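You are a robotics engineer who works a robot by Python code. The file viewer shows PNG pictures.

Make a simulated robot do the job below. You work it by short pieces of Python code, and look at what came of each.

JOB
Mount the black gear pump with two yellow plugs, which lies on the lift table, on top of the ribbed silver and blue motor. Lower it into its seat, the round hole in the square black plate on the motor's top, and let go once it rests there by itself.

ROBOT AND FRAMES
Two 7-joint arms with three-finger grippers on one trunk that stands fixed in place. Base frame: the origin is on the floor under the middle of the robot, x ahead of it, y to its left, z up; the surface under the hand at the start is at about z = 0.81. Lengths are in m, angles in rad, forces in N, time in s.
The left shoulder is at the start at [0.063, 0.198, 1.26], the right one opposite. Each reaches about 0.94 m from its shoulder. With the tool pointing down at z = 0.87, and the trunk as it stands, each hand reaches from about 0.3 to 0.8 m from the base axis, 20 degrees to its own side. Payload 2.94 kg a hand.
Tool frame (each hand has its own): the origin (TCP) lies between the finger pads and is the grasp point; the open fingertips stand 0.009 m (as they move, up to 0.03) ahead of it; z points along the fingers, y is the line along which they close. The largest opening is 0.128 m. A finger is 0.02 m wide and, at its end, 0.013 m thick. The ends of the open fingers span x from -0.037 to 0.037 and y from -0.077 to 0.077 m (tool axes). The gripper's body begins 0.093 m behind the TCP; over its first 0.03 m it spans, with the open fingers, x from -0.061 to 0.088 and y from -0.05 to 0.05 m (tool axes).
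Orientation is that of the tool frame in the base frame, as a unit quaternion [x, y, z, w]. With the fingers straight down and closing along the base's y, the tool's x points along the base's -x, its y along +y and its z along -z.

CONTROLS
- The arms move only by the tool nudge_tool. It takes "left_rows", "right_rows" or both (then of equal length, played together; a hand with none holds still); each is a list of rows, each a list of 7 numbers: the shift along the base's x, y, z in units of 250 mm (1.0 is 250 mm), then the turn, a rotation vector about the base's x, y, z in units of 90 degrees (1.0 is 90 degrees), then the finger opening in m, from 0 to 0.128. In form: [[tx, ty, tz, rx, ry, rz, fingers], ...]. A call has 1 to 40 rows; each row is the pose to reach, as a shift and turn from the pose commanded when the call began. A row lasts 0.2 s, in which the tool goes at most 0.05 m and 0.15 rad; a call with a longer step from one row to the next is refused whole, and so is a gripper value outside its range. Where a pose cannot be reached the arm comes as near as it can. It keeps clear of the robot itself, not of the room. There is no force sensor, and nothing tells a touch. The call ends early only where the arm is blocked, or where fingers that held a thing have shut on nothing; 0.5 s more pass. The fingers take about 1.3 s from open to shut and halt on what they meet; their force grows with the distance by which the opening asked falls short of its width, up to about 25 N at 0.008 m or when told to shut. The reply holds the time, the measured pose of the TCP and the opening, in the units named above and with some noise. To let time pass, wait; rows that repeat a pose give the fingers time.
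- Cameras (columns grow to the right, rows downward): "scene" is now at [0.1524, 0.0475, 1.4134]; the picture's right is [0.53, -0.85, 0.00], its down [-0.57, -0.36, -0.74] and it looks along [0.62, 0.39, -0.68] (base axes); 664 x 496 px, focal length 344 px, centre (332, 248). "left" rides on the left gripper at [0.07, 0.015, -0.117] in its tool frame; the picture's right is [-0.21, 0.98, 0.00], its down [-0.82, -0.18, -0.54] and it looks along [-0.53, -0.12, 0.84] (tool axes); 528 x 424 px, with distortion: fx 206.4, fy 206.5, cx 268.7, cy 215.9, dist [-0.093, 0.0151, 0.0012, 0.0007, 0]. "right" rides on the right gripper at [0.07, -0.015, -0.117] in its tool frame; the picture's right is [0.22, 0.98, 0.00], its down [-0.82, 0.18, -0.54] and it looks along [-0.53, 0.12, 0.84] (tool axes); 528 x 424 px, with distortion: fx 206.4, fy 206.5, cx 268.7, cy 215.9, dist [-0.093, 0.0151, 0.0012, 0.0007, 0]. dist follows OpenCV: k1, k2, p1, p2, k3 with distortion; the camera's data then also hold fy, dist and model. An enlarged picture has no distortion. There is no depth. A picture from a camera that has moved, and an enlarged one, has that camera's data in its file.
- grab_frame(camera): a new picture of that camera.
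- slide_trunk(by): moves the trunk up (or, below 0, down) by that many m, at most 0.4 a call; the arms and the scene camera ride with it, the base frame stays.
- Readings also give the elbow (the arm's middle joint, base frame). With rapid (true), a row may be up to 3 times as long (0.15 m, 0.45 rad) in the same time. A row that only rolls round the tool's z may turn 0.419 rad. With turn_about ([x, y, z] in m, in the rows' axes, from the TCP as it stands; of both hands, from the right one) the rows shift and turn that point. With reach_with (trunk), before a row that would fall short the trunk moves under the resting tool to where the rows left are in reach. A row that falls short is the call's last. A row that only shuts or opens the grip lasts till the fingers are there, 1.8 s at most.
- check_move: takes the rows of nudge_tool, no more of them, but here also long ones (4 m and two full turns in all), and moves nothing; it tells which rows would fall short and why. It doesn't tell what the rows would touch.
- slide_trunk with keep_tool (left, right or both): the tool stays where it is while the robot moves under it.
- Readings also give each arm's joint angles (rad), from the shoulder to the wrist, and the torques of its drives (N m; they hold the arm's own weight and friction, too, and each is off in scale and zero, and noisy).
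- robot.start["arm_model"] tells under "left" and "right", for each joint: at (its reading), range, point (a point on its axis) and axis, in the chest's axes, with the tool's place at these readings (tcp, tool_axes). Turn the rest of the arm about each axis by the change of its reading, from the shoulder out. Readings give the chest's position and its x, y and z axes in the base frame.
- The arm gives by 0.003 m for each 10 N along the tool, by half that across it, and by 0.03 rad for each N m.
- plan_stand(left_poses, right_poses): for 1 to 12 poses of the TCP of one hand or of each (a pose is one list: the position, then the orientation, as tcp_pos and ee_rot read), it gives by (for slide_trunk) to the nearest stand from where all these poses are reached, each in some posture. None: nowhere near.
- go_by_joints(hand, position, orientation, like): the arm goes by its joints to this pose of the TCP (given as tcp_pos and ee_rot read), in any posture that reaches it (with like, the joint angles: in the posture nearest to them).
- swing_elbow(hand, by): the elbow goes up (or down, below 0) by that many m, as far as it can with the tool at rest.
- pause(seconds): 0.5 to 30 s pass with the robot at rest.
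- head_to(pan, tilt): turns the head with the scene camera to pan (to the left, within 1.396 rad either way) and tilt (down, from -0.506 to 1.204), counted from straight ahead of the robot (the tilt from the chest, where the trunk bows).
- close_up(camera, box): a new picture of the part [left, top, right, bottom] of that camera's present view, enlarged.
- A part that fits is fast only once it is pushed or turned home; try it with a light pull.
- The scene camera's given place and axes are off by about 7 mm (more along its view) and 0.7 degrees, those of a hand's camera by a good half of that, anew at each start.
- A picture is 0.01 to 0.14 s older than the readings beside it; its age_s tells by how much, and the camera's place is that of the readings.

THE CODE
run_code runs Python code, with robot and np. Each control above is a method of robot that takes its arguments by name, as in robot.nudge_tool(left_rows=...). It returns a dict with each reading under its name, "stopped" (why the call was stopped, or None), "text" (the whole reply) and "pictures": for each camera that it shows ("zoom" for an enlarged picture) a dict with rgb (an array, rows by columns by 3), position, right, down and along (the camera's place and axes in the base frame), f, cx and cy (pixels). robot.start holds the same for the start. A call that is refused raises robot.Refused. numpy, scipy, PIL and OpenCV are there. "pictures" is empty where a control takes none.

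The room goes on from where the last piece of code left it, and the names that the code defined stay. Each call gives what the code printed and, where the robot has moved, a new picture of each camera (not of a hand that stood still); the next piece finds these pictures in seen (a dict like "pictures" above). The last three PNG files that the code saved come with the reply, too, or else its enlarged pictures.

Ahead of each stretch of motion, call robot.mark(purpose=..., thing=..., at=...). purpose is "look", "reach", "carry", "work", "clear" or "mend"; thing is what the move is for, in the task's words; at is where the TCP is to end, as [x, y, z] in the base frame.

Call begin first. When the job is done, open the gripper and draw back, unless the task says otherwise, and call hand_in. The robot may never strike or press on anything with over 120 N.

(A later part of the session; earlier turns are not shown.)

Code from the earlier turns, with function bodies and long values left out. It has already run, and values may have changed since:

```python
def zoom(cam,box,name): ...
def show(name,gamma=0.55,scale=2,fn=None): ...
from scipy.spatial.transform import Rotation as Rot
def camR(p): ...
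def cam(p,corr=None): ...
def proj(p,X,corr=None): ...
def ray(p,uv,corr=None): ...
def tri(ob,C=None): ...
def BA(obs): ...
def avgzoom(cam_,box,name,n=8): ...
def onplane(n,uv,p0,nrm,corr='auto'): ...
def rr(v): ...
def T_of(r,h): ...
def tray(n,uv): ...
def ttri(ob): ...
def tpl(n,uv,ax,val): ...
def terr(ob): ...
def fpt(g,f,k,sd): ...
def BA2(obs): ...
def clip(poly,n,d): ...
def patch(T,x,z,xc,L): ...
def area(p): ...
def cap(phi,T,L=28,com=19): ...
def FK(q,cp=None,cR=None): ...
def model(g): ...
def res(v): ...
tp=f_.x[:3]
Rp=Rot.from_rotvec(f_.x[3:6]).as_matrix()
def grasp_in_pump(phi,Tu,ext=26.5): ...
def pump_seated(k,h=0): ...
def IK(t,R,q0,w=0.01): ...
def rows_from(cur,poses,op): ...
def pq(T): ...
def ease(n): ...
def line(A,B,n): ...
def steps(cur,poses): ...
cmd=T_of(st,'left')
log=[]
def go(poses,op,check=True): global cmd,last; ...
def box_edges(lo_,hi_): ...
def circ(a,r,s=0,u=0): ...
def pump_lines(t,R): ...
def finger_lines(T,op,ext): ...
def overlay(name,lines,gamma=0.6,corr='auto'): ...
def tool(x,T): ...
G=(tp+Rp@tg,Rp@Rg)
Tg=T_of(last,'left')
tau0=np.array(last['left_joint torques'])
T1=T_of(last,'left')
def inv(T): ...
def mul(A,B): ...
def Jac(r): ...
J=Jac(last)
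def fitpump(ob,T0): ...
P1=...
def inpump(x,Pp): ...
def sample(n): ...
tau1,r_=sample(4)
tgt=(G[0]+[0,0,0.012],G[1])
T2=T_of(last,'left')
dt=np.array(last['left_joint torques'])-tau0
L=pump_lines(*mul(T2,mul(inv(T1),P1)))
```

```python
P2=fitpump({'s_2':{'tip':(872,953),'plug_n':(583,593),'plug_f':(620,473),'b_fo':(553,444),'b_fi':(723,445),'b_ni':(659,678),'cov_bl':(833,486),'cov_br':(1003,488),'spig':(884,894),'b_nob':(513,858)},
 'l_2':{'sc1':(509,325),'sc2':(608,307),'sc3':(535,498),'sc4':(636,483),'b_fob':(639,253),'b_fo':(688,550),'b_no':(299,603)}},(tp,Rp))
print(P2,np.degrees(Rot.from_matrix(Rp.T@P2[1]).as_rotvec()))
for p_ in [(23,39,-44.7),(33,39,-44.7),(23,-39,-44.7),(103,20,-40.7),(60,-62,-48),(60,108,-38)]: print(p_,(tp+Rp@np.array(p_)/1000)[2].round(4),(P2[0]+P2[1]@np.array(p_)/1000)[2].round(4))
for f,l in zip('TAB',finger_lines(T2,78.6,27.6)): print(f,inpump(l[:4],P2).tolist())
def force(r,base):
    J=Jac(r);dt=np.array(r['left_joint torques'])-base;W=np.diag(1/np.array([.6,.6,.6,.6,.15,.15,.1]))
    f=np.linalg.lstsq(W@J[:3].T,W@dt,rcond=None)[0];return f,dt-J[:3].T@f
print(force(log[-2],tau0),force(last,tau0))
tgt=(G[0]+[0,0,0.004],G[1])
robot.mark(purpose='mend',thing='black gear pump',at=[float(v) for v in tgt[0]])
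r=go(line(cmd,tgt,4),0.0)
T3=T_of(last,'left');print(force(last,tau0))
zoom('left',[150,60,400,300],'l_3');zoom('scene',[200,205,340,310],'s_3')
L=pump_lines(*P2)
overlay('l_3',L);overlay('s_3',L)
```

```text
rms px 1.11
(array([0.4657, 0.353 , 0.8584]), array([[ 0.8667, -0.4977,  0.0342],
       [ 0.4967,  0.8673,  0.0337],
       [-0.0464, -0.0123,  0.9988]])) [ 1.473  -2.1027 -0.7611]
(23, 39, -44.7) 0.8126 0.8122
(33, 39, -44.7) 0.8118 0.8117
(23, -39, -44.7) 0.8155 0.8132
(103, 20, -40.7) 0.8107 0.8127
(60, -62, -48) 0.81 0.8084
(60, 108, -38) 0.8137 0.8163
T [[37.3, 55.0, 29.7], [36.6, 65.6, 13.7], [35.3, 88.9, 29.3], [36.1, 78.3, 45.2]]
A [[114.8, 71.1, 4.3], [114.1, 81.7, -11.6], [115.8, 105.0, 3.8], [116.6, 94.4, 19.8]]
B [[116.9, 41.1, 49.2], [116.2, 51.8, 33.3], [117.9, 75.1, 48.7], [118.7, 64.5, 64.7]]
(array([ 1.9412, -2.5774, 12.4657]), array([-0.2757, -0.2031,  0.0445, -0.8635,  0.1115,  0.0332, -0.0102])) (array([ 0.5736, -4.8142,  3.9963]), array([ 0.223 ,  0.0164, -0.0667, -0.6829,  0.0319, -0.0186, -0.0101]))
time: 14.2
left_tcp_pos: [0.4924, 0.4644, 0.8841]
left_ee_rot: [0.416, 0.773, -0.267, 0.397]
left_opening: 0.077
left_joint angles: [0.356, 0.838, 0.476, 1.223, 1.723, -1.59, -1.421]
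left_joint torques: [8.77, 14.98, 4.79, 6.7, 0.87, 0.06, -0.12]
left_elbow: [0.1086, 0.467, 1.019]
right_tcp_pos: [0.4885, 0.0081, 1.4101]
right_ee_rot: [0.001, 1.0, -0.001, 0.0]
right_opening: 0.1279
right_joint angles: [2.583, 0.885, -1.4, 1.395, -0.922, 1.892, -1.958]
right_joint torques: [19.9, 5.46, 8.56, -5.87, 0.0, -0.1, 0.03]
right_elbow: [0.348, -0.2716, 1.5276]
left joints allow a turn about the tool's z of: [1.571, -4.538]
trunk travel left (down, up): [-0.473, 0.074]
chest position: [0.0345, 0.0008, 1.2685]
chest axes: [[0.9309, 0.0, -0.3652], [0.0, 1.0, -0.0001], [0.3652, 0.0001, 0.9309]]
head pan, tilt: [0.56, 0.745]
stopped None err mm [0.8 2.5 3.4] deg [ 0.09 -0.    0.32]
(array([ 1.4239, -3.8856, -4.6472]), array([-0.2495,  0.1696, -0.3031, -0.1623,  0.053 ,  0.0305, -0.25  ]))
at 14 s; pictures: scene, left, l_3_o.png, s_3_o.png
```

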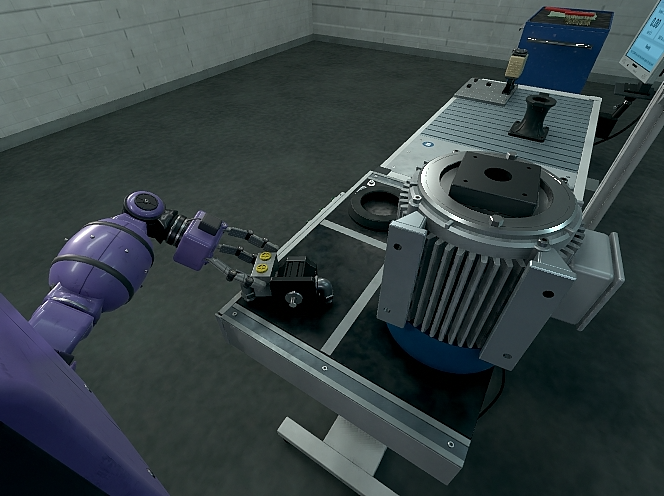

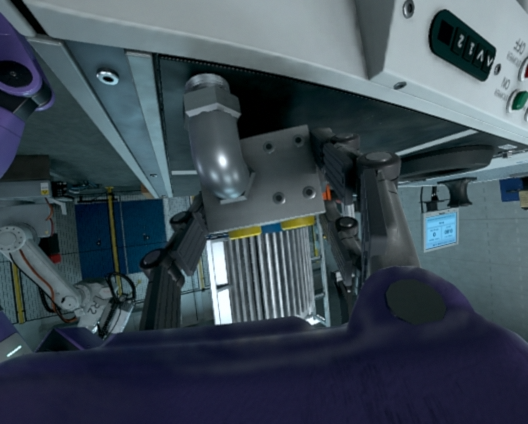

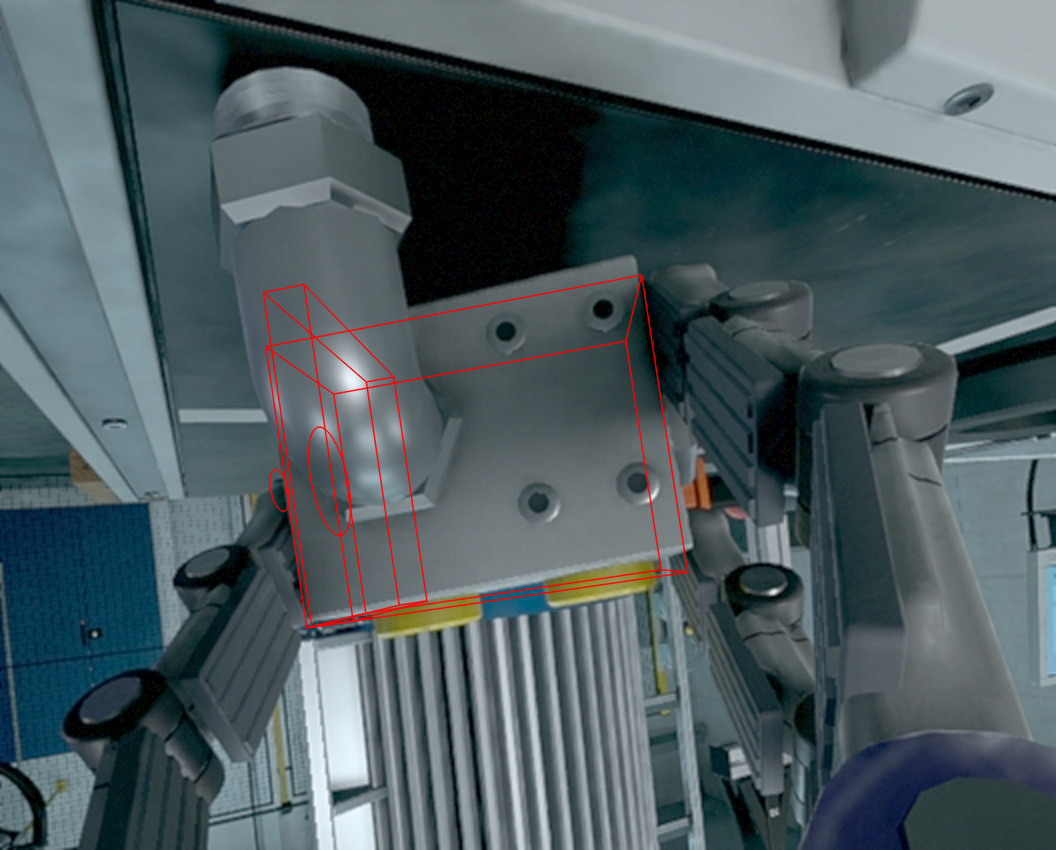

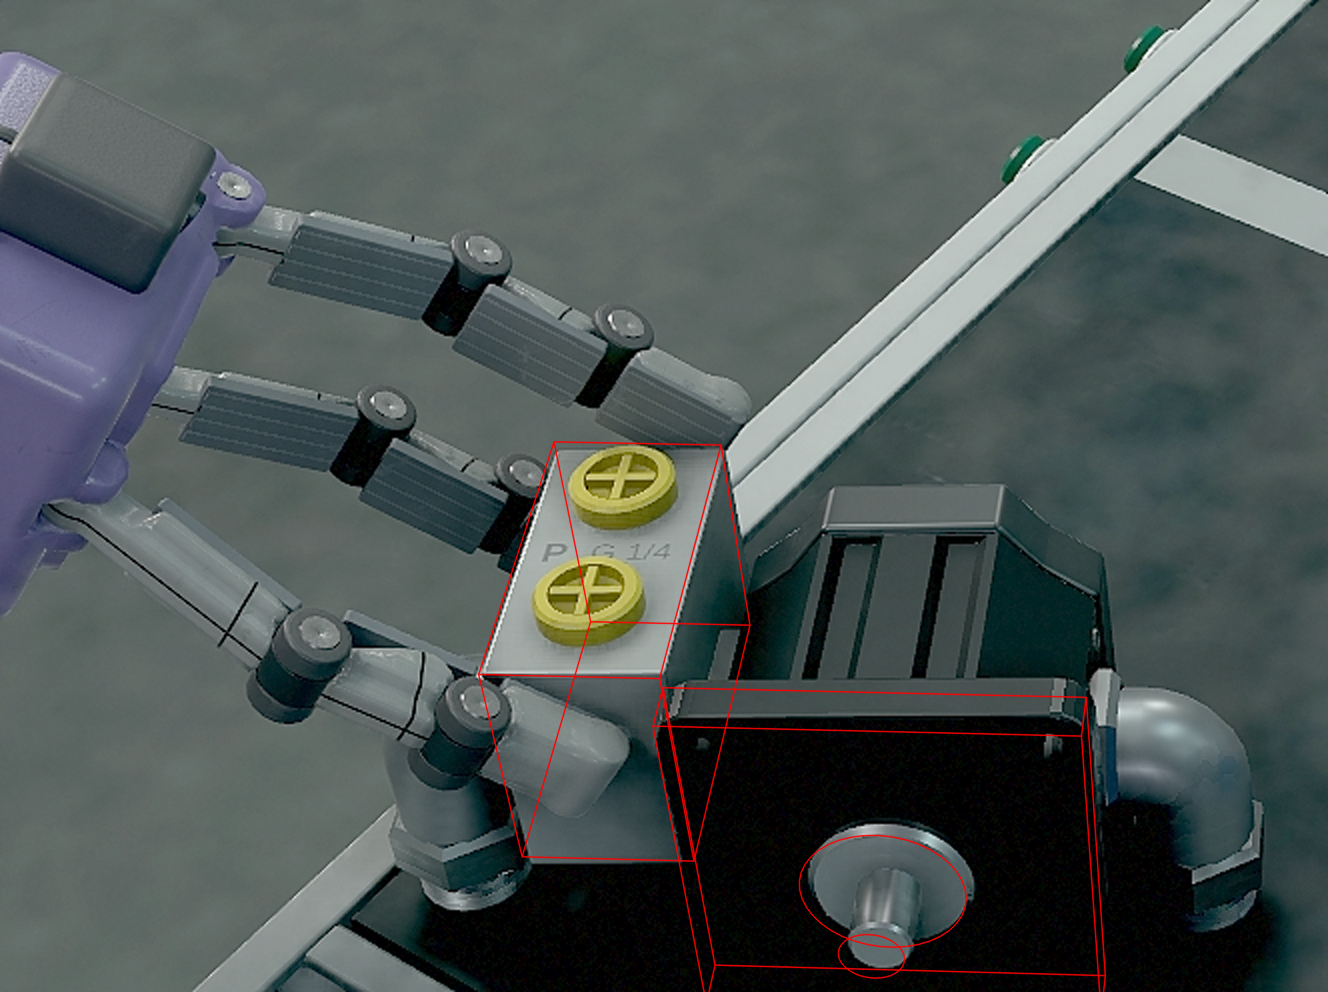

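```python
tgt=(G[0]+[0,-0.001,-0.006],G[1])
robot.mark(purpose='mend',thing='black gear pump',at=[float(v) for v in G[0]])
r=go(line(cmd,tgt,4),0.0)
T4=T_of(last,'left');print(force(last,tau0))
zoom('left',[150,60,400,300],'l_4');zoom('scene',[200,205,340,310],'s_4')
L=pump_lines(tp,Rp)
overlay('l_4',L);overlay('s_4',L)
```

```text
time: 15.4
left_tcp_pos: [0.4926, 0.4639, 0.8819]
left_ee_rot: [0.414, 0.77, -0.27, 0.404]
left_opening: 0.077
left_joint angles: [0.363, 0.831, 0.478, 1.201, 1.731, -1.593, -1.44]
left_joint torques: [5.42, 10.36, 0.31, 3.89, -2.0, 0.55, -0.34]
left_elbow: [0.1125, 0.4662, 1.0185]
right_tcp_pos: [0.4863, 0.0074, 1.4101]
right_ee_rot: [0.001, 1.0, 0.0, 0.0]
right_opening: 0.1279
right_joint angles: [2.583, 0.885, -1.4, 1.395, -0.922, 1.892, -1.958]
right_joint torques: [20.24, 5.98, 9.15, -4.81, 0.03, -0.2, 0.13]
right_elbow: [0.348, -0.2716, 1.5276]
left joints allow a turn about the tool's z of: [1.571, -4.538]
trunk travel left (down, up): [-0.473, 0.074]
chest position: [0.0333, 0.0002, 1.2675]
chest axes: [[0.9313, 0.0002, -0.3642], [0.0, 1.0, 0.0004], [0.3642, -0.0004, 0.9313]]
head pan, tilt: [0.56, 0.745]
stopped None err mm [ 1.   3.  11.2] deg [-0.69 -0.55  0.43]
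(array([  5.0245,  -4.9067, -19.596 ]), array([ 0.3471,  0.4222, -0.3884,  0.2659, -0.0654, -0.033 , -0.4698]))
at 15 s; pictures: scene, l_4_o.png, s_4_o.png
```

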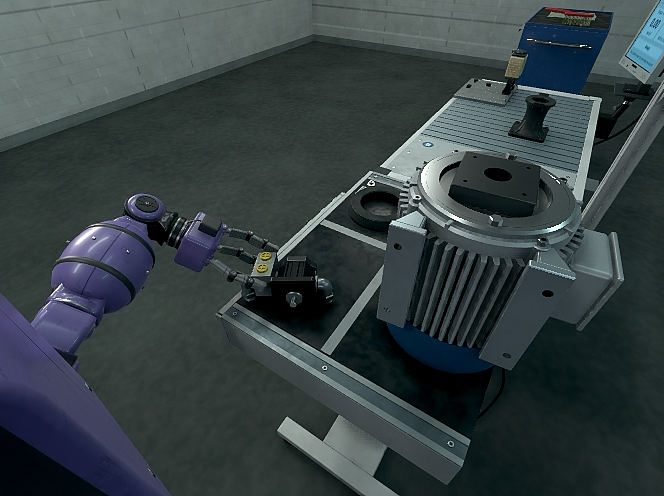

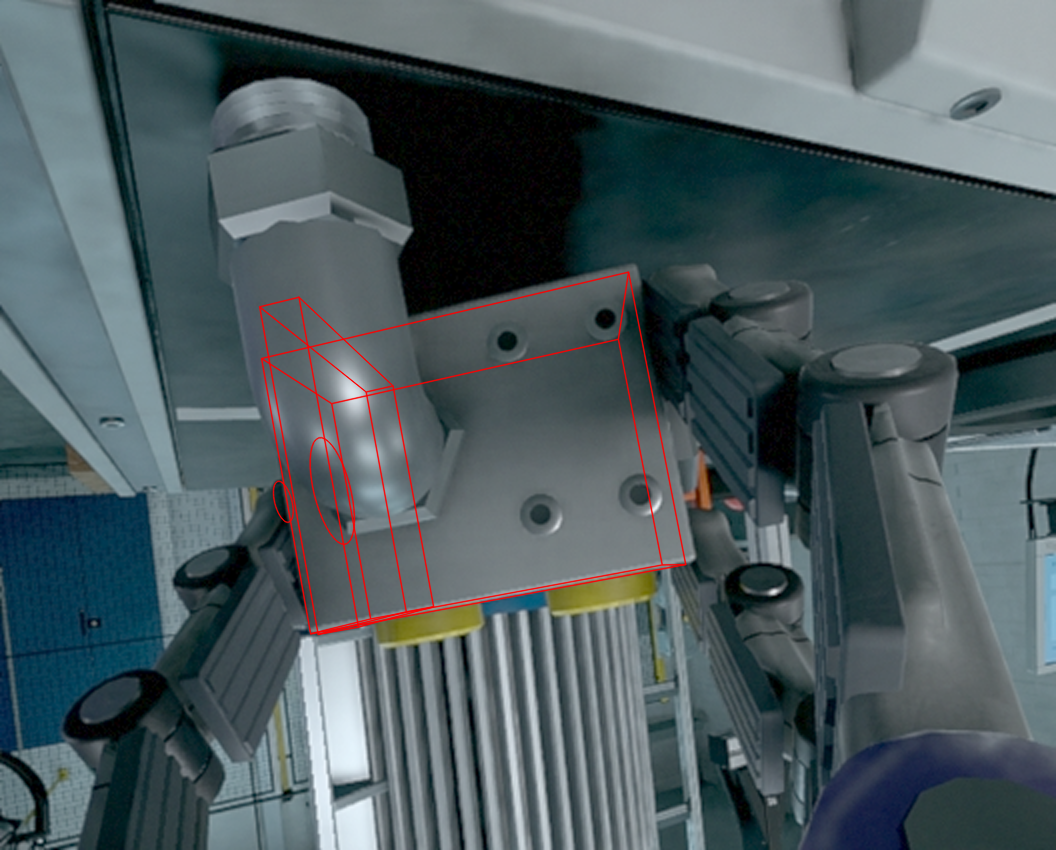

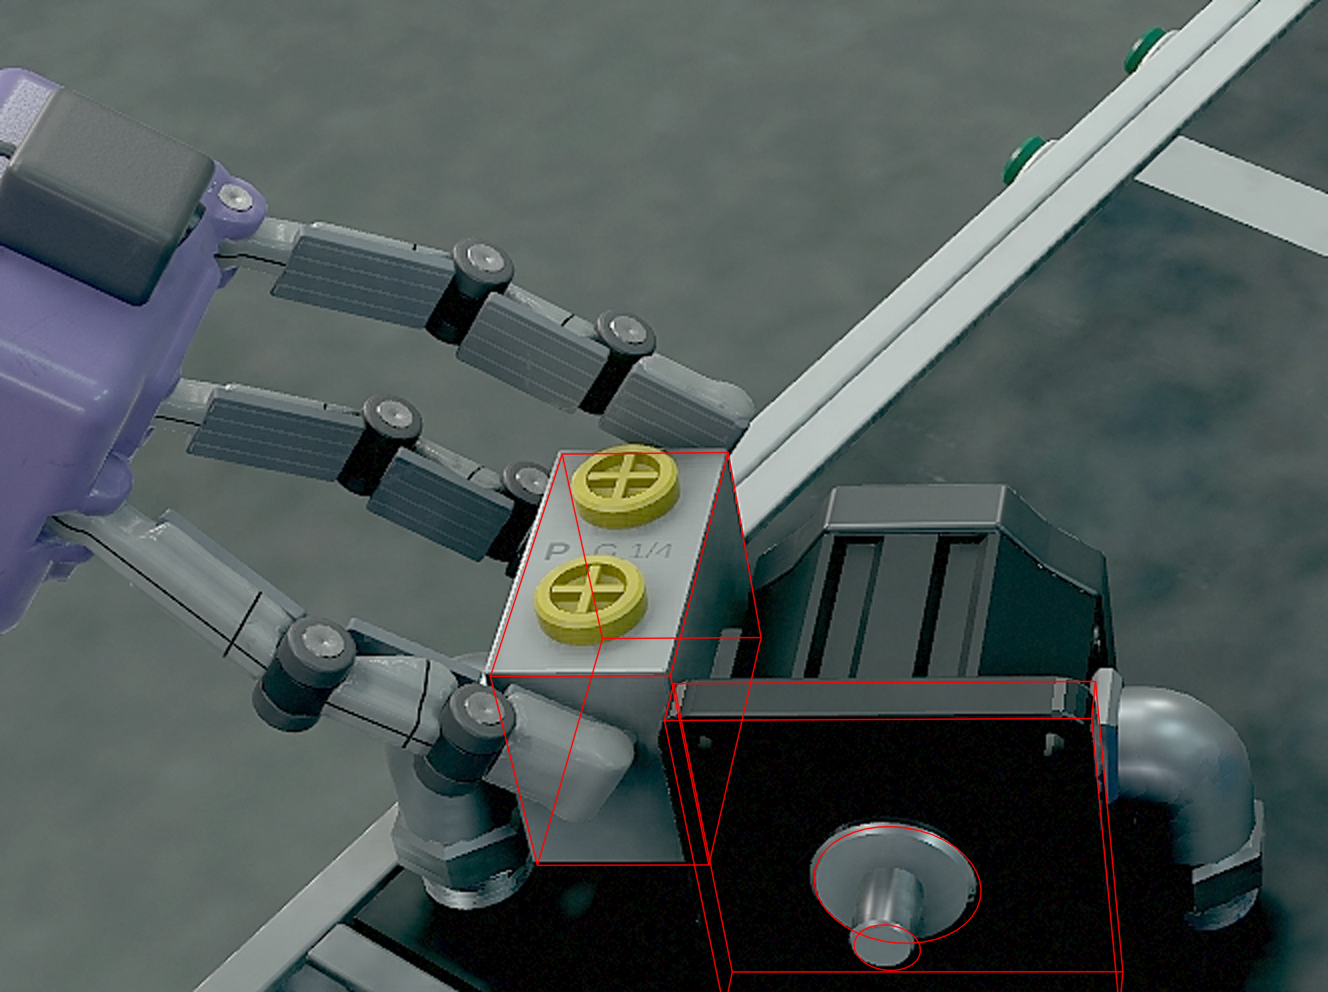

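```python
tgt=(G[0]+[0,0.0,-0.012],G[1])
r=go(line(cmd,tgt,3),0.0)
T5=T_of(last,'left');print(force(last,tau0))
zoom('left',[150,60,400,300],'l_5');zoom('scene',[200,205,340,310],'s_5')
L=pump_lines(tp,Rp)
overlay('l_5',L);overlay('s_5',L)
```

```text
time: 16.4
left_tcp_pos: [0.492, 0.4631, 0.8786]
left_ee_rot: [0.414, 0.768, -0.271, 0.407]
left_opening: 0.077
left_joint angles: [0.365, 0.824, 0.476, 1.19, 1.73, -1.588, -1.454]
left_joint torques: [4.18, 10.7, -0.35, 2.35, -2.96, 0.43, -0.43]
left_elbow: [0.111, 0.4662, 1.0155]
right_tcp_pos: [0.4857, 0.0061, 1.4115]
right_ee_rot: [0.001, 1.0, 0.0, 0.001]
right_opening: 0.1279
right_joint angles: [2.583, 0.885, -1.4, 1.395, -0.922, 1.894, -1.958]
right_joint torques: [19.37, 5.46, 8.78, -5.16, 0.07, -0.21, 0.1]
right_elbow: [0.348, -0.2716, 1.5276]
left joints allow a turn about the tool's z of: [1.396, -4.538]
trunk travel left (down, up): [-0.473, 0.074]
chest position: [0.0333, -0.0003, 1.2674]
chest axes: [[0.9313, 0.0003, -0.3643], [0.0, 1.0, 0.0008], [0.3643, -0.0008, 0.9313]]
head pan, tilt: [0.56, 0.745]
stopped None err mm [ 0.4  1.2 13.9] deg [-0.99 -0.86  0.38]
(array([  3.6174,  -2.7278, -22.2888]), array([ 1.1248,  0.8817, -0.7693,  0.0009, -0.145 , -0.1077, -0.5597]))
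at 16 s; pictures: scene, left, l_5_o.png, s_5_o.png
```

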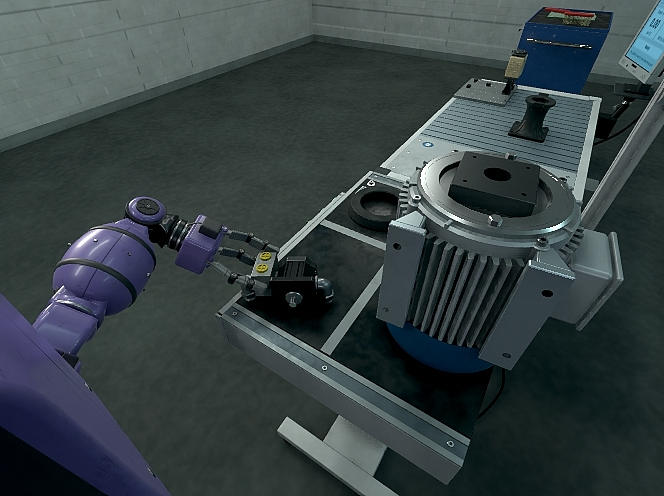

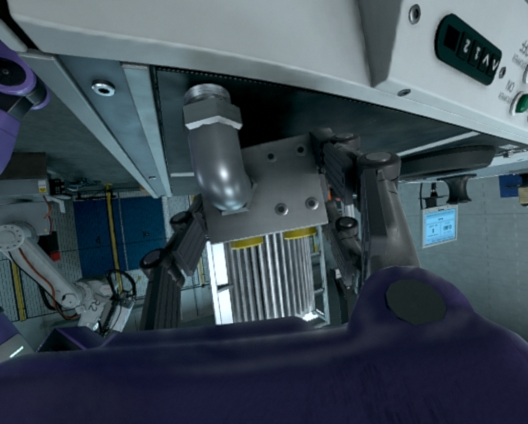

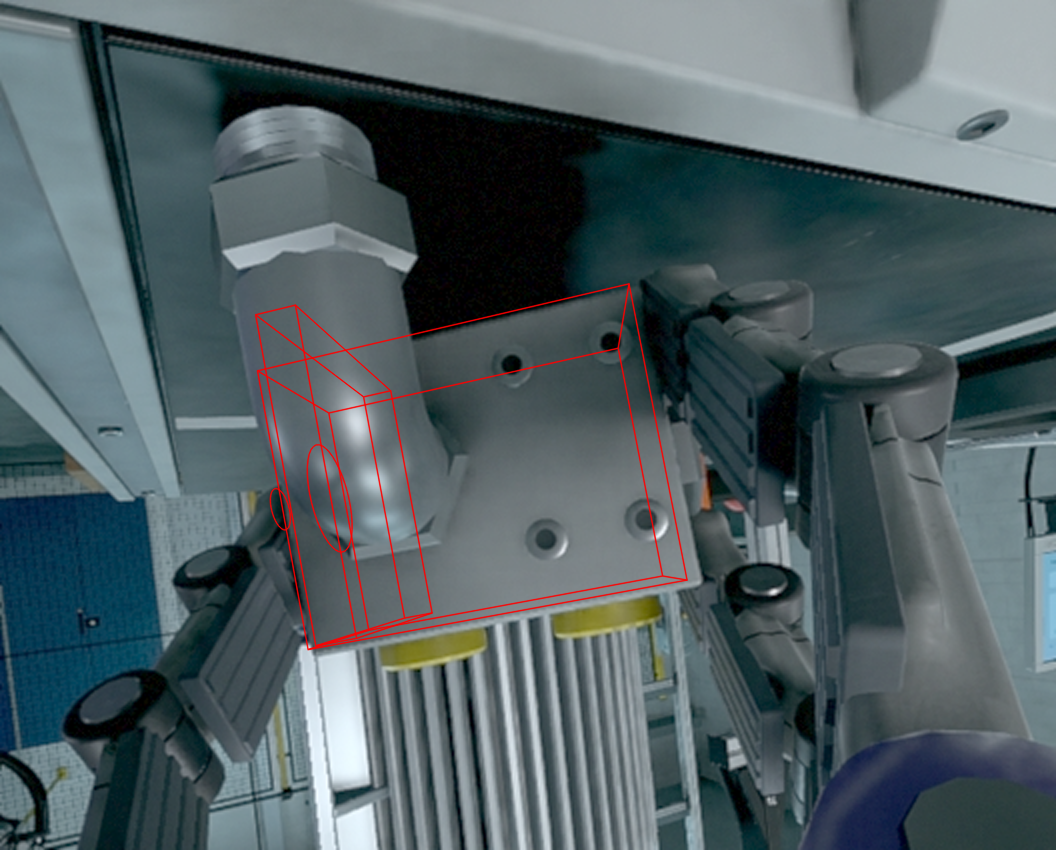

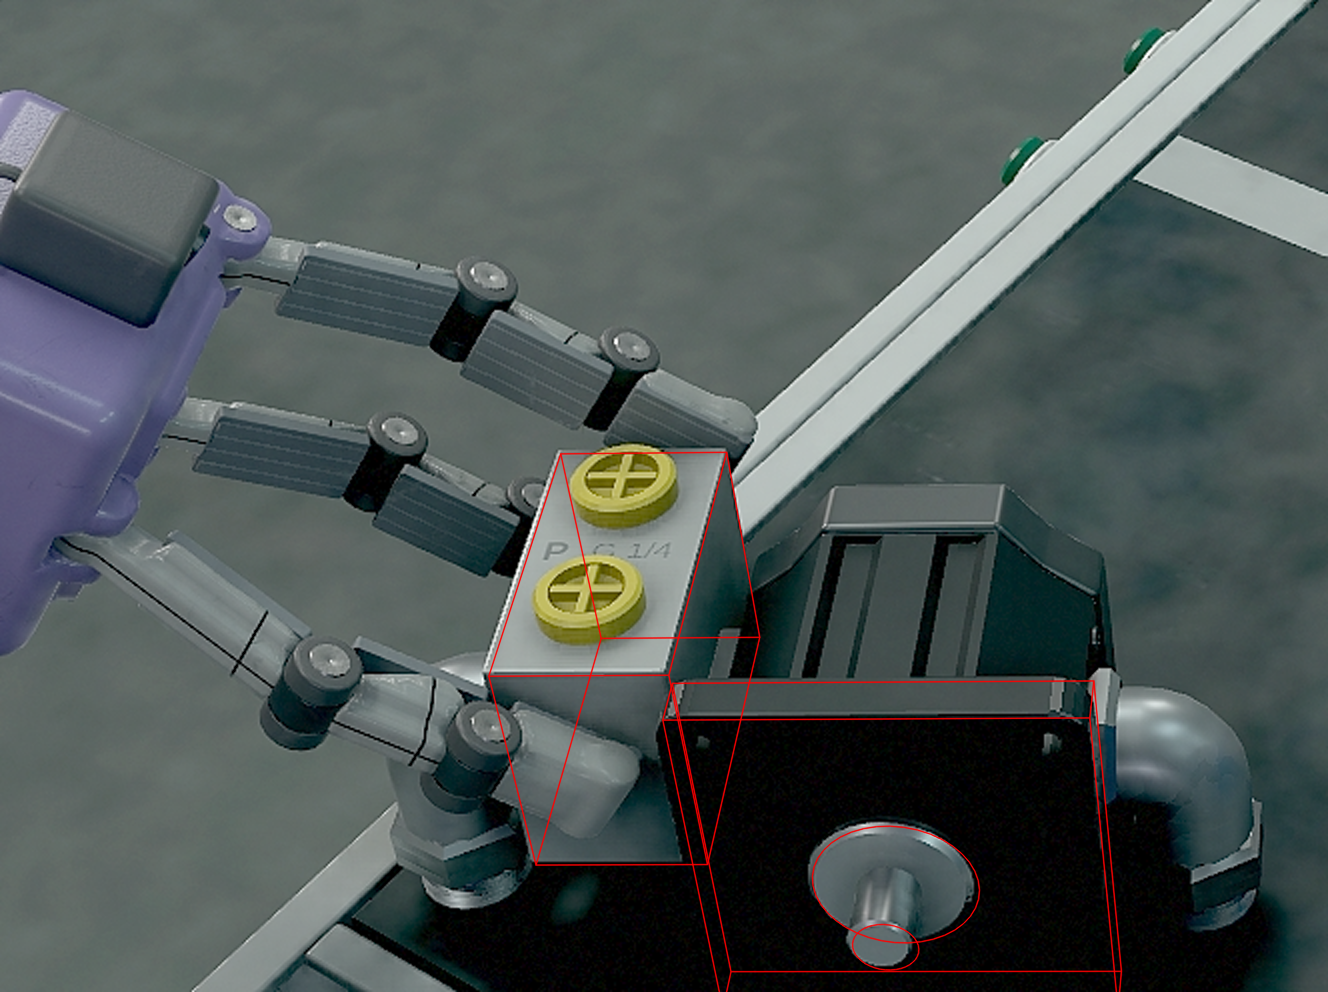

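```python
from scipy.optimize import linprog
def contacts(phi,T,L=64):
    f=np.radians(phi);x=np.array([np.cos(f),-np.sin(f)]);z=np.array([-np.sin(f),-np.cos(f)]);cs=[]
    for xc,a_,sg in ((0,37.3,1),(27,114.3,-1),(-27,114.3,-1)):
        for p in patch(np.array(T,float),x,z,xc,L): cs.append((np.array([a_,*p]),sg))
    return cs,np.array([0,*z])
def cols(phi,T,mu,L):
    cs,z=contacts(phi,T,L);A=[]
    for p,sg in cs:
        for t in np.linspace(0,2*np.pi,16,endpoint=False):
            f=np.array([sg,mu*np.cos(t),mu*np.sin(t)]);A.append([*f,*np.cross(p,f),1+0.36*(f@z)])
    return np.array(A).T
def maxW(phi,T,g,com=(65,19,3),mu=0.46,L=64,N=25):
    A=cols(phi,T,mu,L);g=np.array(g,float);A=np.c_[A,[*g,*np.cross(com,g),0]]
    c=np.zeros(A.shape[1]);c[-1]=-1;r=linprog(c,A_eq=A,b_eq=[0]*6+[2*N]);return round(-r.fun,1) if r.success else None
print('present',maxW(55,(60.7,10),(-1,0,0)),maxW(55,(60.7,10),(-1,0,0),L=3),maxW(55,(60.7,10),(0,0,-1)))
for ph in (35,45,55,65,75,90):
    f=np.radians(ph);Ts=46+10*np.cos(f)
    for off in (-4,0,4):
        Tu=15.5-(66-Ts)/np.tan(f)+off/np.sin(f)
        print(ph,round(Ts,1),round(Tu,1),[maxW(ph,(Ts,Tu),(-1,0,0),com=c_) for c_ in ((65,19,3),(65,10,0),(65,0,0))],'tips',maxW(ph,(Ts,Tu),(-1,0,0),L=3),'lying',maxW(ph,(Ts,Tu),(0,0,-1)),'b75',maxW(ph,(Ts,Tu),(-.966,0,-.259)),'b60',maxW(ph,(Ts,Tu),(-.866,0,-.5)))
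```

```text
present 22.3 16.5 12.1
35 54.2 -8.3 [28.5, 25.1, 22.1] tips None lying 14.2 b75 29.1 b60 27.4
35 54.2 -1.4 [28.7, 25.1, 22.1] tips 22.8 lying 14.2 b75 28.1 b60 25.9
35 54.2 5.6 [28.2, 24.6, 21.9] tips 21.2 lying 13.9 b75 26.2 b60 23.5
45 53.1 -3.1 [28.7, 25.0, 22.1] tips 21.7 lying 14.0 b75 28.9 b60 26.3
45 53.1 2.6 [27.9, 24.3, 21.5] tips 20.9 lying 13.9 b75 27.6 b60 24.6
45 53.1 8.2 [26.5, 23.1, 20.6] tips 19.7 lying 13.7 b75 25.2 b60 22.6
55 51.7 0.6 [28.3, 24.7, 21.8] tips 20.5 lying 13.7 b75 29.7 b60 25.4
55 51.7 5.5 [27.4, 23.9, 21.1] tips 19.8 lying 13.7 b75 27.6 b60 23.8
55 51.7 10.4 [25.7, 22.4, 20.1] tips 18.9 lying 13.5 b75 25.2 b60 22.2
65 50.2 3.7 [28.4, 24.8, 21.9] tips 19.9 lying 13.4 b75 29.6 b60 25.0
65 50.2 8.1 [27.9, 24.4, 21.6] tips 19.3 lying 13.5 b75 28.5 b60 24.1
65 50.2 12.6 [25.9, 22.7, 20.2] tips 18.6 lying 13.4 b75 26.0 b60 22.3
75 48.6 6.7 [28.3, 24.8, 21.9] tips 19.6 lying 13.3 b75 29.3 b60 24.8
75 48.6 10.8 [28.0, 24.6, 21.8] tips 19.2 lying 13.3 b75 28.7 b60 24.2
75 48.6 15.0 [27.6, 24.3, 21.6] tips 18.8 lying 13.3 b75 28.1 b60 23.3
90 46.0 11.5 [28.7, 25.1, 22.1] tips 20.3 lying 13.6 b75 29.7 b60 25.1
90 46.0 15.5 [28.6, 25.0, 22.1] tips 20.2 lying 13.6 b75 29.7 b60 24.4
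90 46.0 19.5 [28.4, 24.9, 22.0] tips 19.9 lying 13.6 b75 28.4 b60 23.6
at 16 s; pictures: none, as the robot has not moved
```

```python
def grasp2(phi,Ts,Tu,ext=27.3):
    f=np.radians(phi);x=np.array([0,np.cos(f),-np.sin(f)]);z=np.array([0,-np.sin(f),-np.cos(f)]);y=np.array([1.,0,0])
    return (np.array([75.8,Ts,Tu])-ext*z)/1000,np.array([x,y,z]).T
Gp=grasp2(55,52.3,3.5);G2=mul((tp,Rp),Gp)
robot.mark(purpose='mend',thing='black gear pump',at=[float(v) for v in G2[0]])
ps=line(cmd,G,2)+[G]+line(G,G2,3)
r=go(ps,[0,0,0.089,0.089,0.089,0.089])
T6=T_of(last,'left');print(force(last,tau0));tau6=np.array(last['left_joint torques'])
zoom('left',[150,60,400,300],'l_6');zoom('scene',[220,228,340,318],'s_6');zoom('right',[355,118,445,190],'r_6')
L=pump_lines(tp,Rp)+finger_lines(T6,89,24.5)
overlay('l_6',L);overlay('s_6',L);overlay('r_6',L)
for f,l in zip('TAB',finger_lines(T6,77,27.3)): print(f,inpump(l[:4],(tp,Rp)).tolist())
```

```text
time: 18.1
left_tcp_pos: [0.4961, 0.4538, 0.8711]
left_ee_rot: [0.418, 0.772, -0.271, 0.395]
left_opening: 0.089
left_joint angles: [0.367, 0.815, 0.456, 1.216, 1.705, -1.578, -1.431]
left_joint torques: [9.76, 17.11, 7.62, 6.83, 1.34, 0.18, 0.03]
left_elbow: [0.1107, 0.4629, 1.0137]
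right_tcp_pos: [0.4877, 0.0069, 1.4107]
right_ee_rot: [0.001, 1.0, -0.001, 0.0]
right_opening: 0.1279
right_joint angles: [2.585, 0.883, -1.4, 1.393, -0.922, 1.894, -1.958]
right_joint torques: [19.93, 5.47, 8.75, -5.89, -0.03, -0.05, 0.05]
right_elbow: [0.3442, -0.2714, 1.5236]
left joints allow a turn about the tool's z of: [1.571, -4.538]
trunk travel left (down, up): [-0.473, 0.074]
chest position: [0.0348, 0.0008, 1.2675]
chest axes: [[0.9307, 0.0, -0.3659], [0.0, 1.0, -0.0001], [0.3659, 0.0001, 0.9307]]
head pan, tilt: [0.56, 0.745]
stopped None err mm [ 0.5 -0.4  0.6] deg [-0.11  0.26 -0.15]
(array([ 0.2722, -0.5633,  0.0731]), array([-0.0164, -0.2828,  0.3007, -0.4245,  0.0346,  0.0002, -0.1   ]))
T [[37.4, 46.2, 12.1], [37.3, 57.3, -3.6], [36.0, 80.2, 12.5], [36.0, 69.2, 28.2]]
A [[114.3, 61.6, -10.4], [114.3, 72.6, -26.1], [115.9, 95.5, -10.0], [116.0, 84.5, 5.7]]
B [[114.5, 30.6, 33.8], [114.4, 41.6, 18.1], [116.1, 64.5, 34.2], [116.1, 53.5, 49.9]]
at 18 s; pictures: scene, left, l_6_o.png, s_6_o.png, r_6_o.png
```

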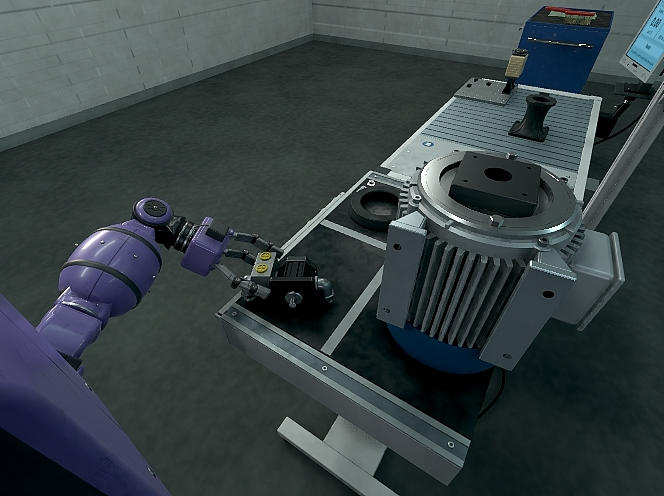

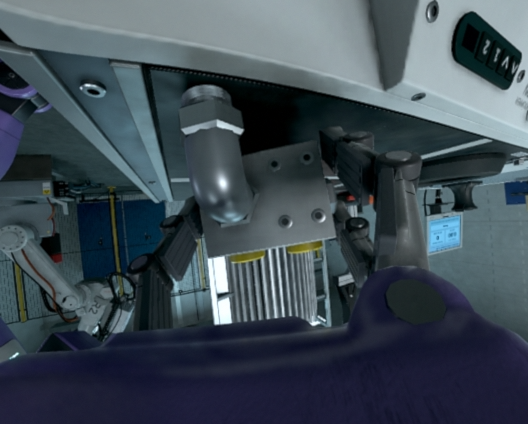

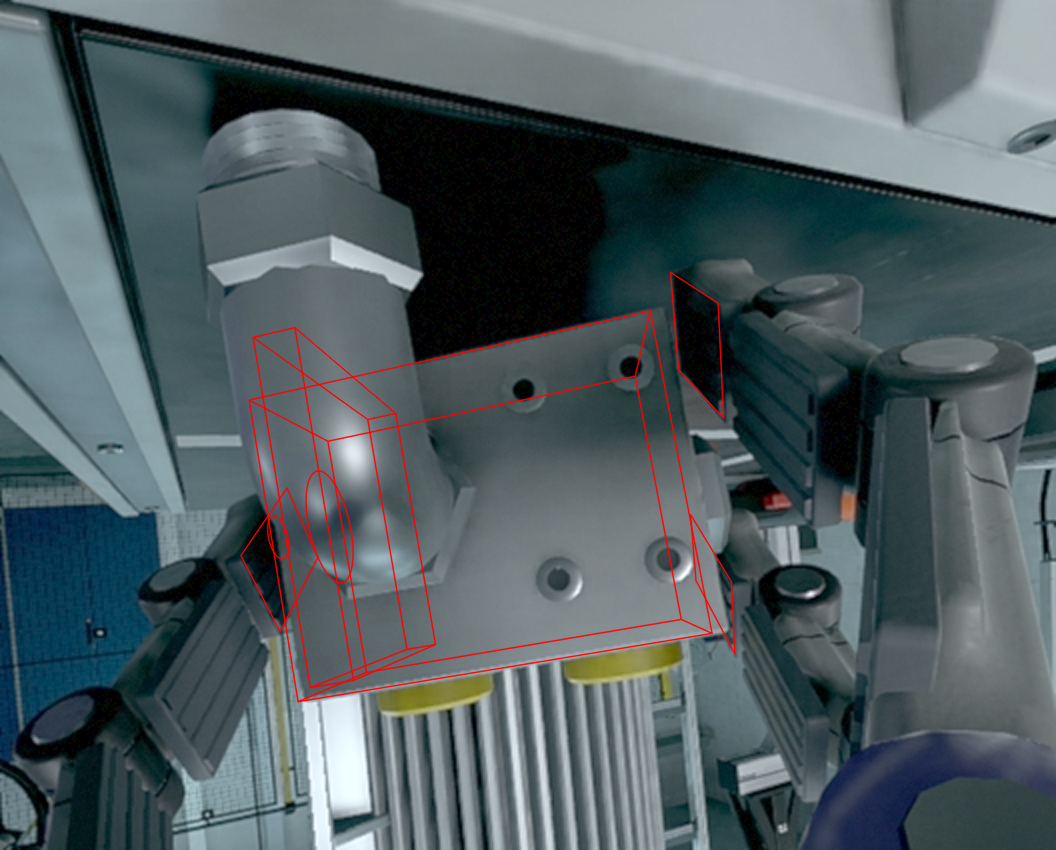

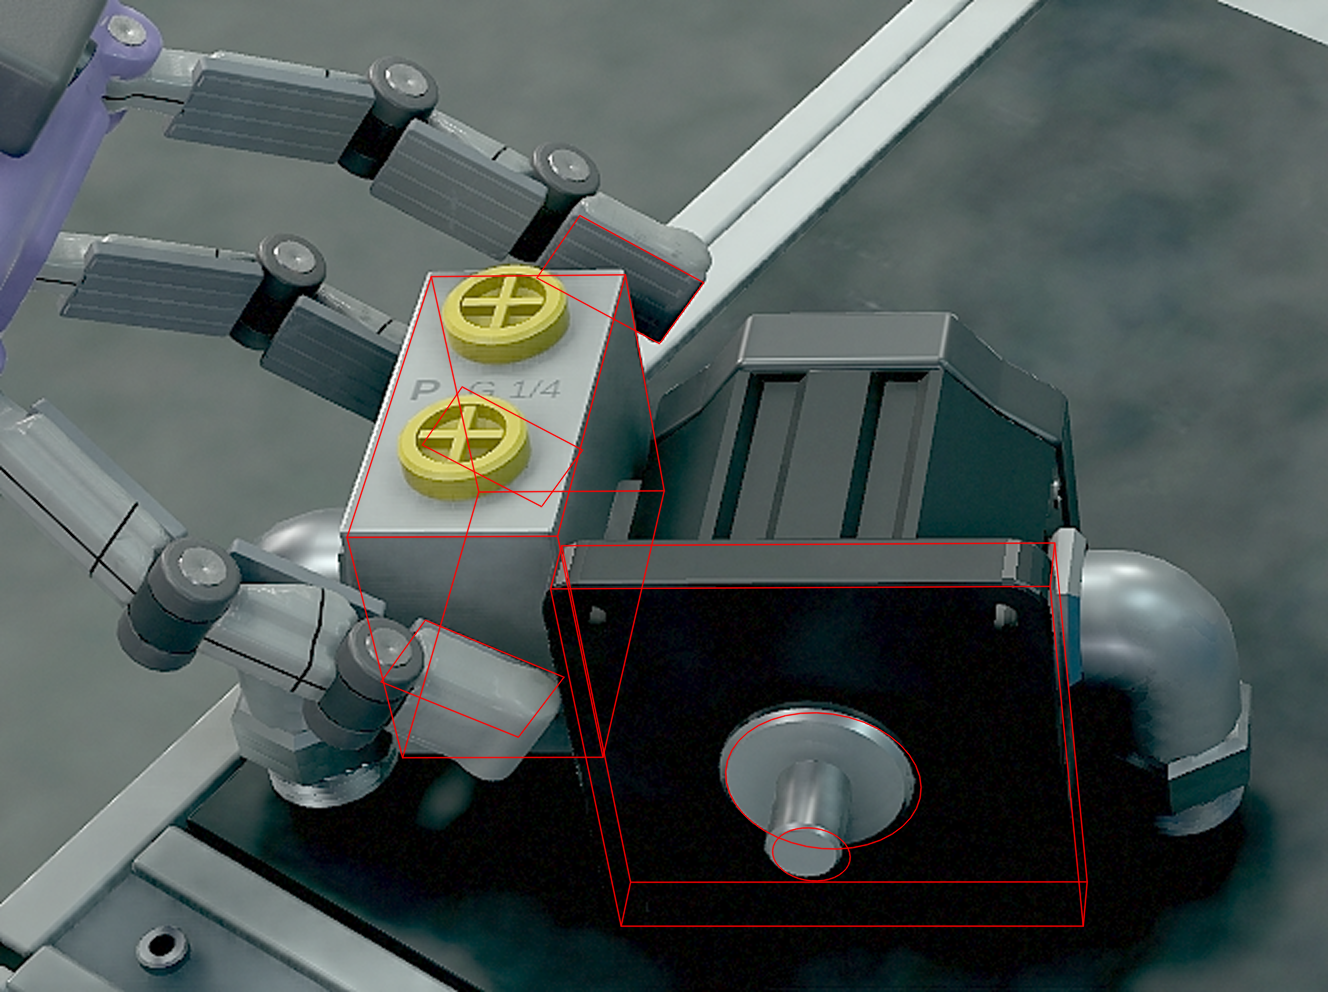

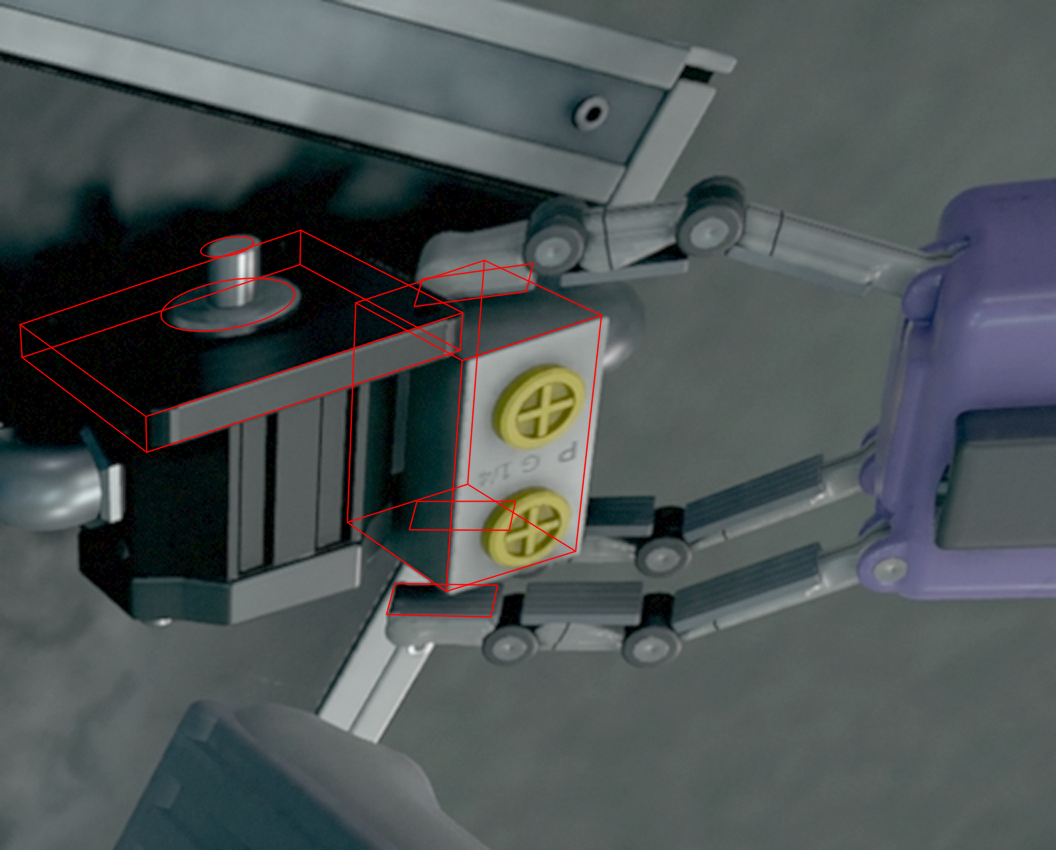

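```python
P6=fitpump({'s_6':{'tip':(804,852),'plug_n':(462,436),'plug_f':(505,301),'b_fo':(428,272),'b_fi':(622,271),'b_ni':(552,534),'b_no':(342,535),'cov_bl':(751,313),'cov_br':(949,313),'spig':(817,778)},
 'l_6':{'sc1':(524,388),'sc2':(630,366),'sc3':(559,579),'sc4':(668,559),'b_fob':(661,308),'b_fo':(725,630),'b_no':(302,698)},
 'r_6':{'plug_n':(543,408),'plug_f':(530,528),'tip':(233,248),'b_no':(607,318),'b_fo':(581,553),'b_fi':(451,591)}},(tp,Rp))
print(P6,(P6[0]-tp)@Rp*1000,np.degrees(Rot.from_matrix(Rp.T@P6[1]).as_rotvec()))
G3=(mul(P6,Gp)[0]-np.array([0.0003,-0.0003,0]),G2[1]);print((G3[0]-G2[0])*1000)
r=go([G3]*8,[0.089]+[0.0]*7)
T7=T_of(last,'left');print(force(last,tau6));tau7=np.array(last['left_joint torques'])
zoom('left',[150,60,400,300],'l_7');zoom('scene',[220,228,340,318],'s_7')
L=pump_lines(*P6)+finger_lines(T7,77,27.3)
overlay('l_7',L);overlay('s_7',L)
for f,l in zip('TAB',finger_lines(T7,77,27.3)): print(f,inpump(l[:4],P6).tolist())
```

```text
rms px 0.92
(array([0.4678, 0.3525, 0.8595]), array([[ 0.8634, -0.5028,  0.0428],
       [ 0.4994,  0.8635,  0.0704],
       [-0.0723, -0.0394,  0.9966]])) [ 1.4288  1.8403 -0.8661] [-0.0949 -0.6168 -0.5052]
[ 0.6864  2.2691 -0.3709]
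time: 20.2
left_tcp_pos: [0.496, 0.4566, 0.8698]
left_ee_rot: [0.418, 0.772, -0.271, 0.395]
left_opening: 0.0774
left_joint angles: [0.372, 0.817, 0.456, 1.203, 1.705, -1.581, -1.44]
left_joint torques: [9.91, 17.42, 7.63, 7.19, 1.49, 0.23, 0.17]
left_elbow: [0.1117, 0.465, 1.0145]
right_tcp_pos: [0.4877, 0.0067, 1.4105]
right_ee_rot: [0.001, 1.0, 0.0, 0.0]
right_opening: 0.1279
right_joint angles: [2.585, 0.885, -1.4, 1.393, -0.922, 1.894, -1.958]
right_joint torques: [19.91, 5.84, 8.43, -5.36, 0.0, -0.15, 0.04]
right_elbow: [0.346, -0.2741, 1.5243]
left joints allow a turn about the tool's z of: [1.571, -4.538]
trunk travel left (down, up): [-0.473, 0.074]
chest position: [0.0347, 0.0007, 1.2675]
chest axes: [[0.9307, 0.0, -0.3657], [0.0, 1.0, 0.0], [0.3657, 0.0, 0.9307]]
head pan, tilt: [0.56, 0.745]
stopped None err mm [-0.3  0.1 -0.3] deg [-0.11  0.26 -0.15]
(array([ 0.1457, -0.0322,  0.6375]), array([-0.1698,  0.1226, -0.1818,  0.1788,  0.0109,  0.019 ,  0.14  ]))
T [[37.1, 47.2, 11.6], [36.8, 58.3, -4.1], [35.4, 81.2, 12.0], [35.7, 70.1, 27.7]]
A [[113.7, 63.3, -11.7], [113.3, 74.3, -27.4], [114.9, 97.2, -11.3], [115.3, 86.2, 4.4]]
B [[114.6, 32.2, 32.4], [114.2, 43.2, 16.7], [115.8, 66.1, 32.8], [116.2, 55.1, 48.5]]
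at 20 s; pictures: scene, left, l_7_o.png, s_7_o.png
```

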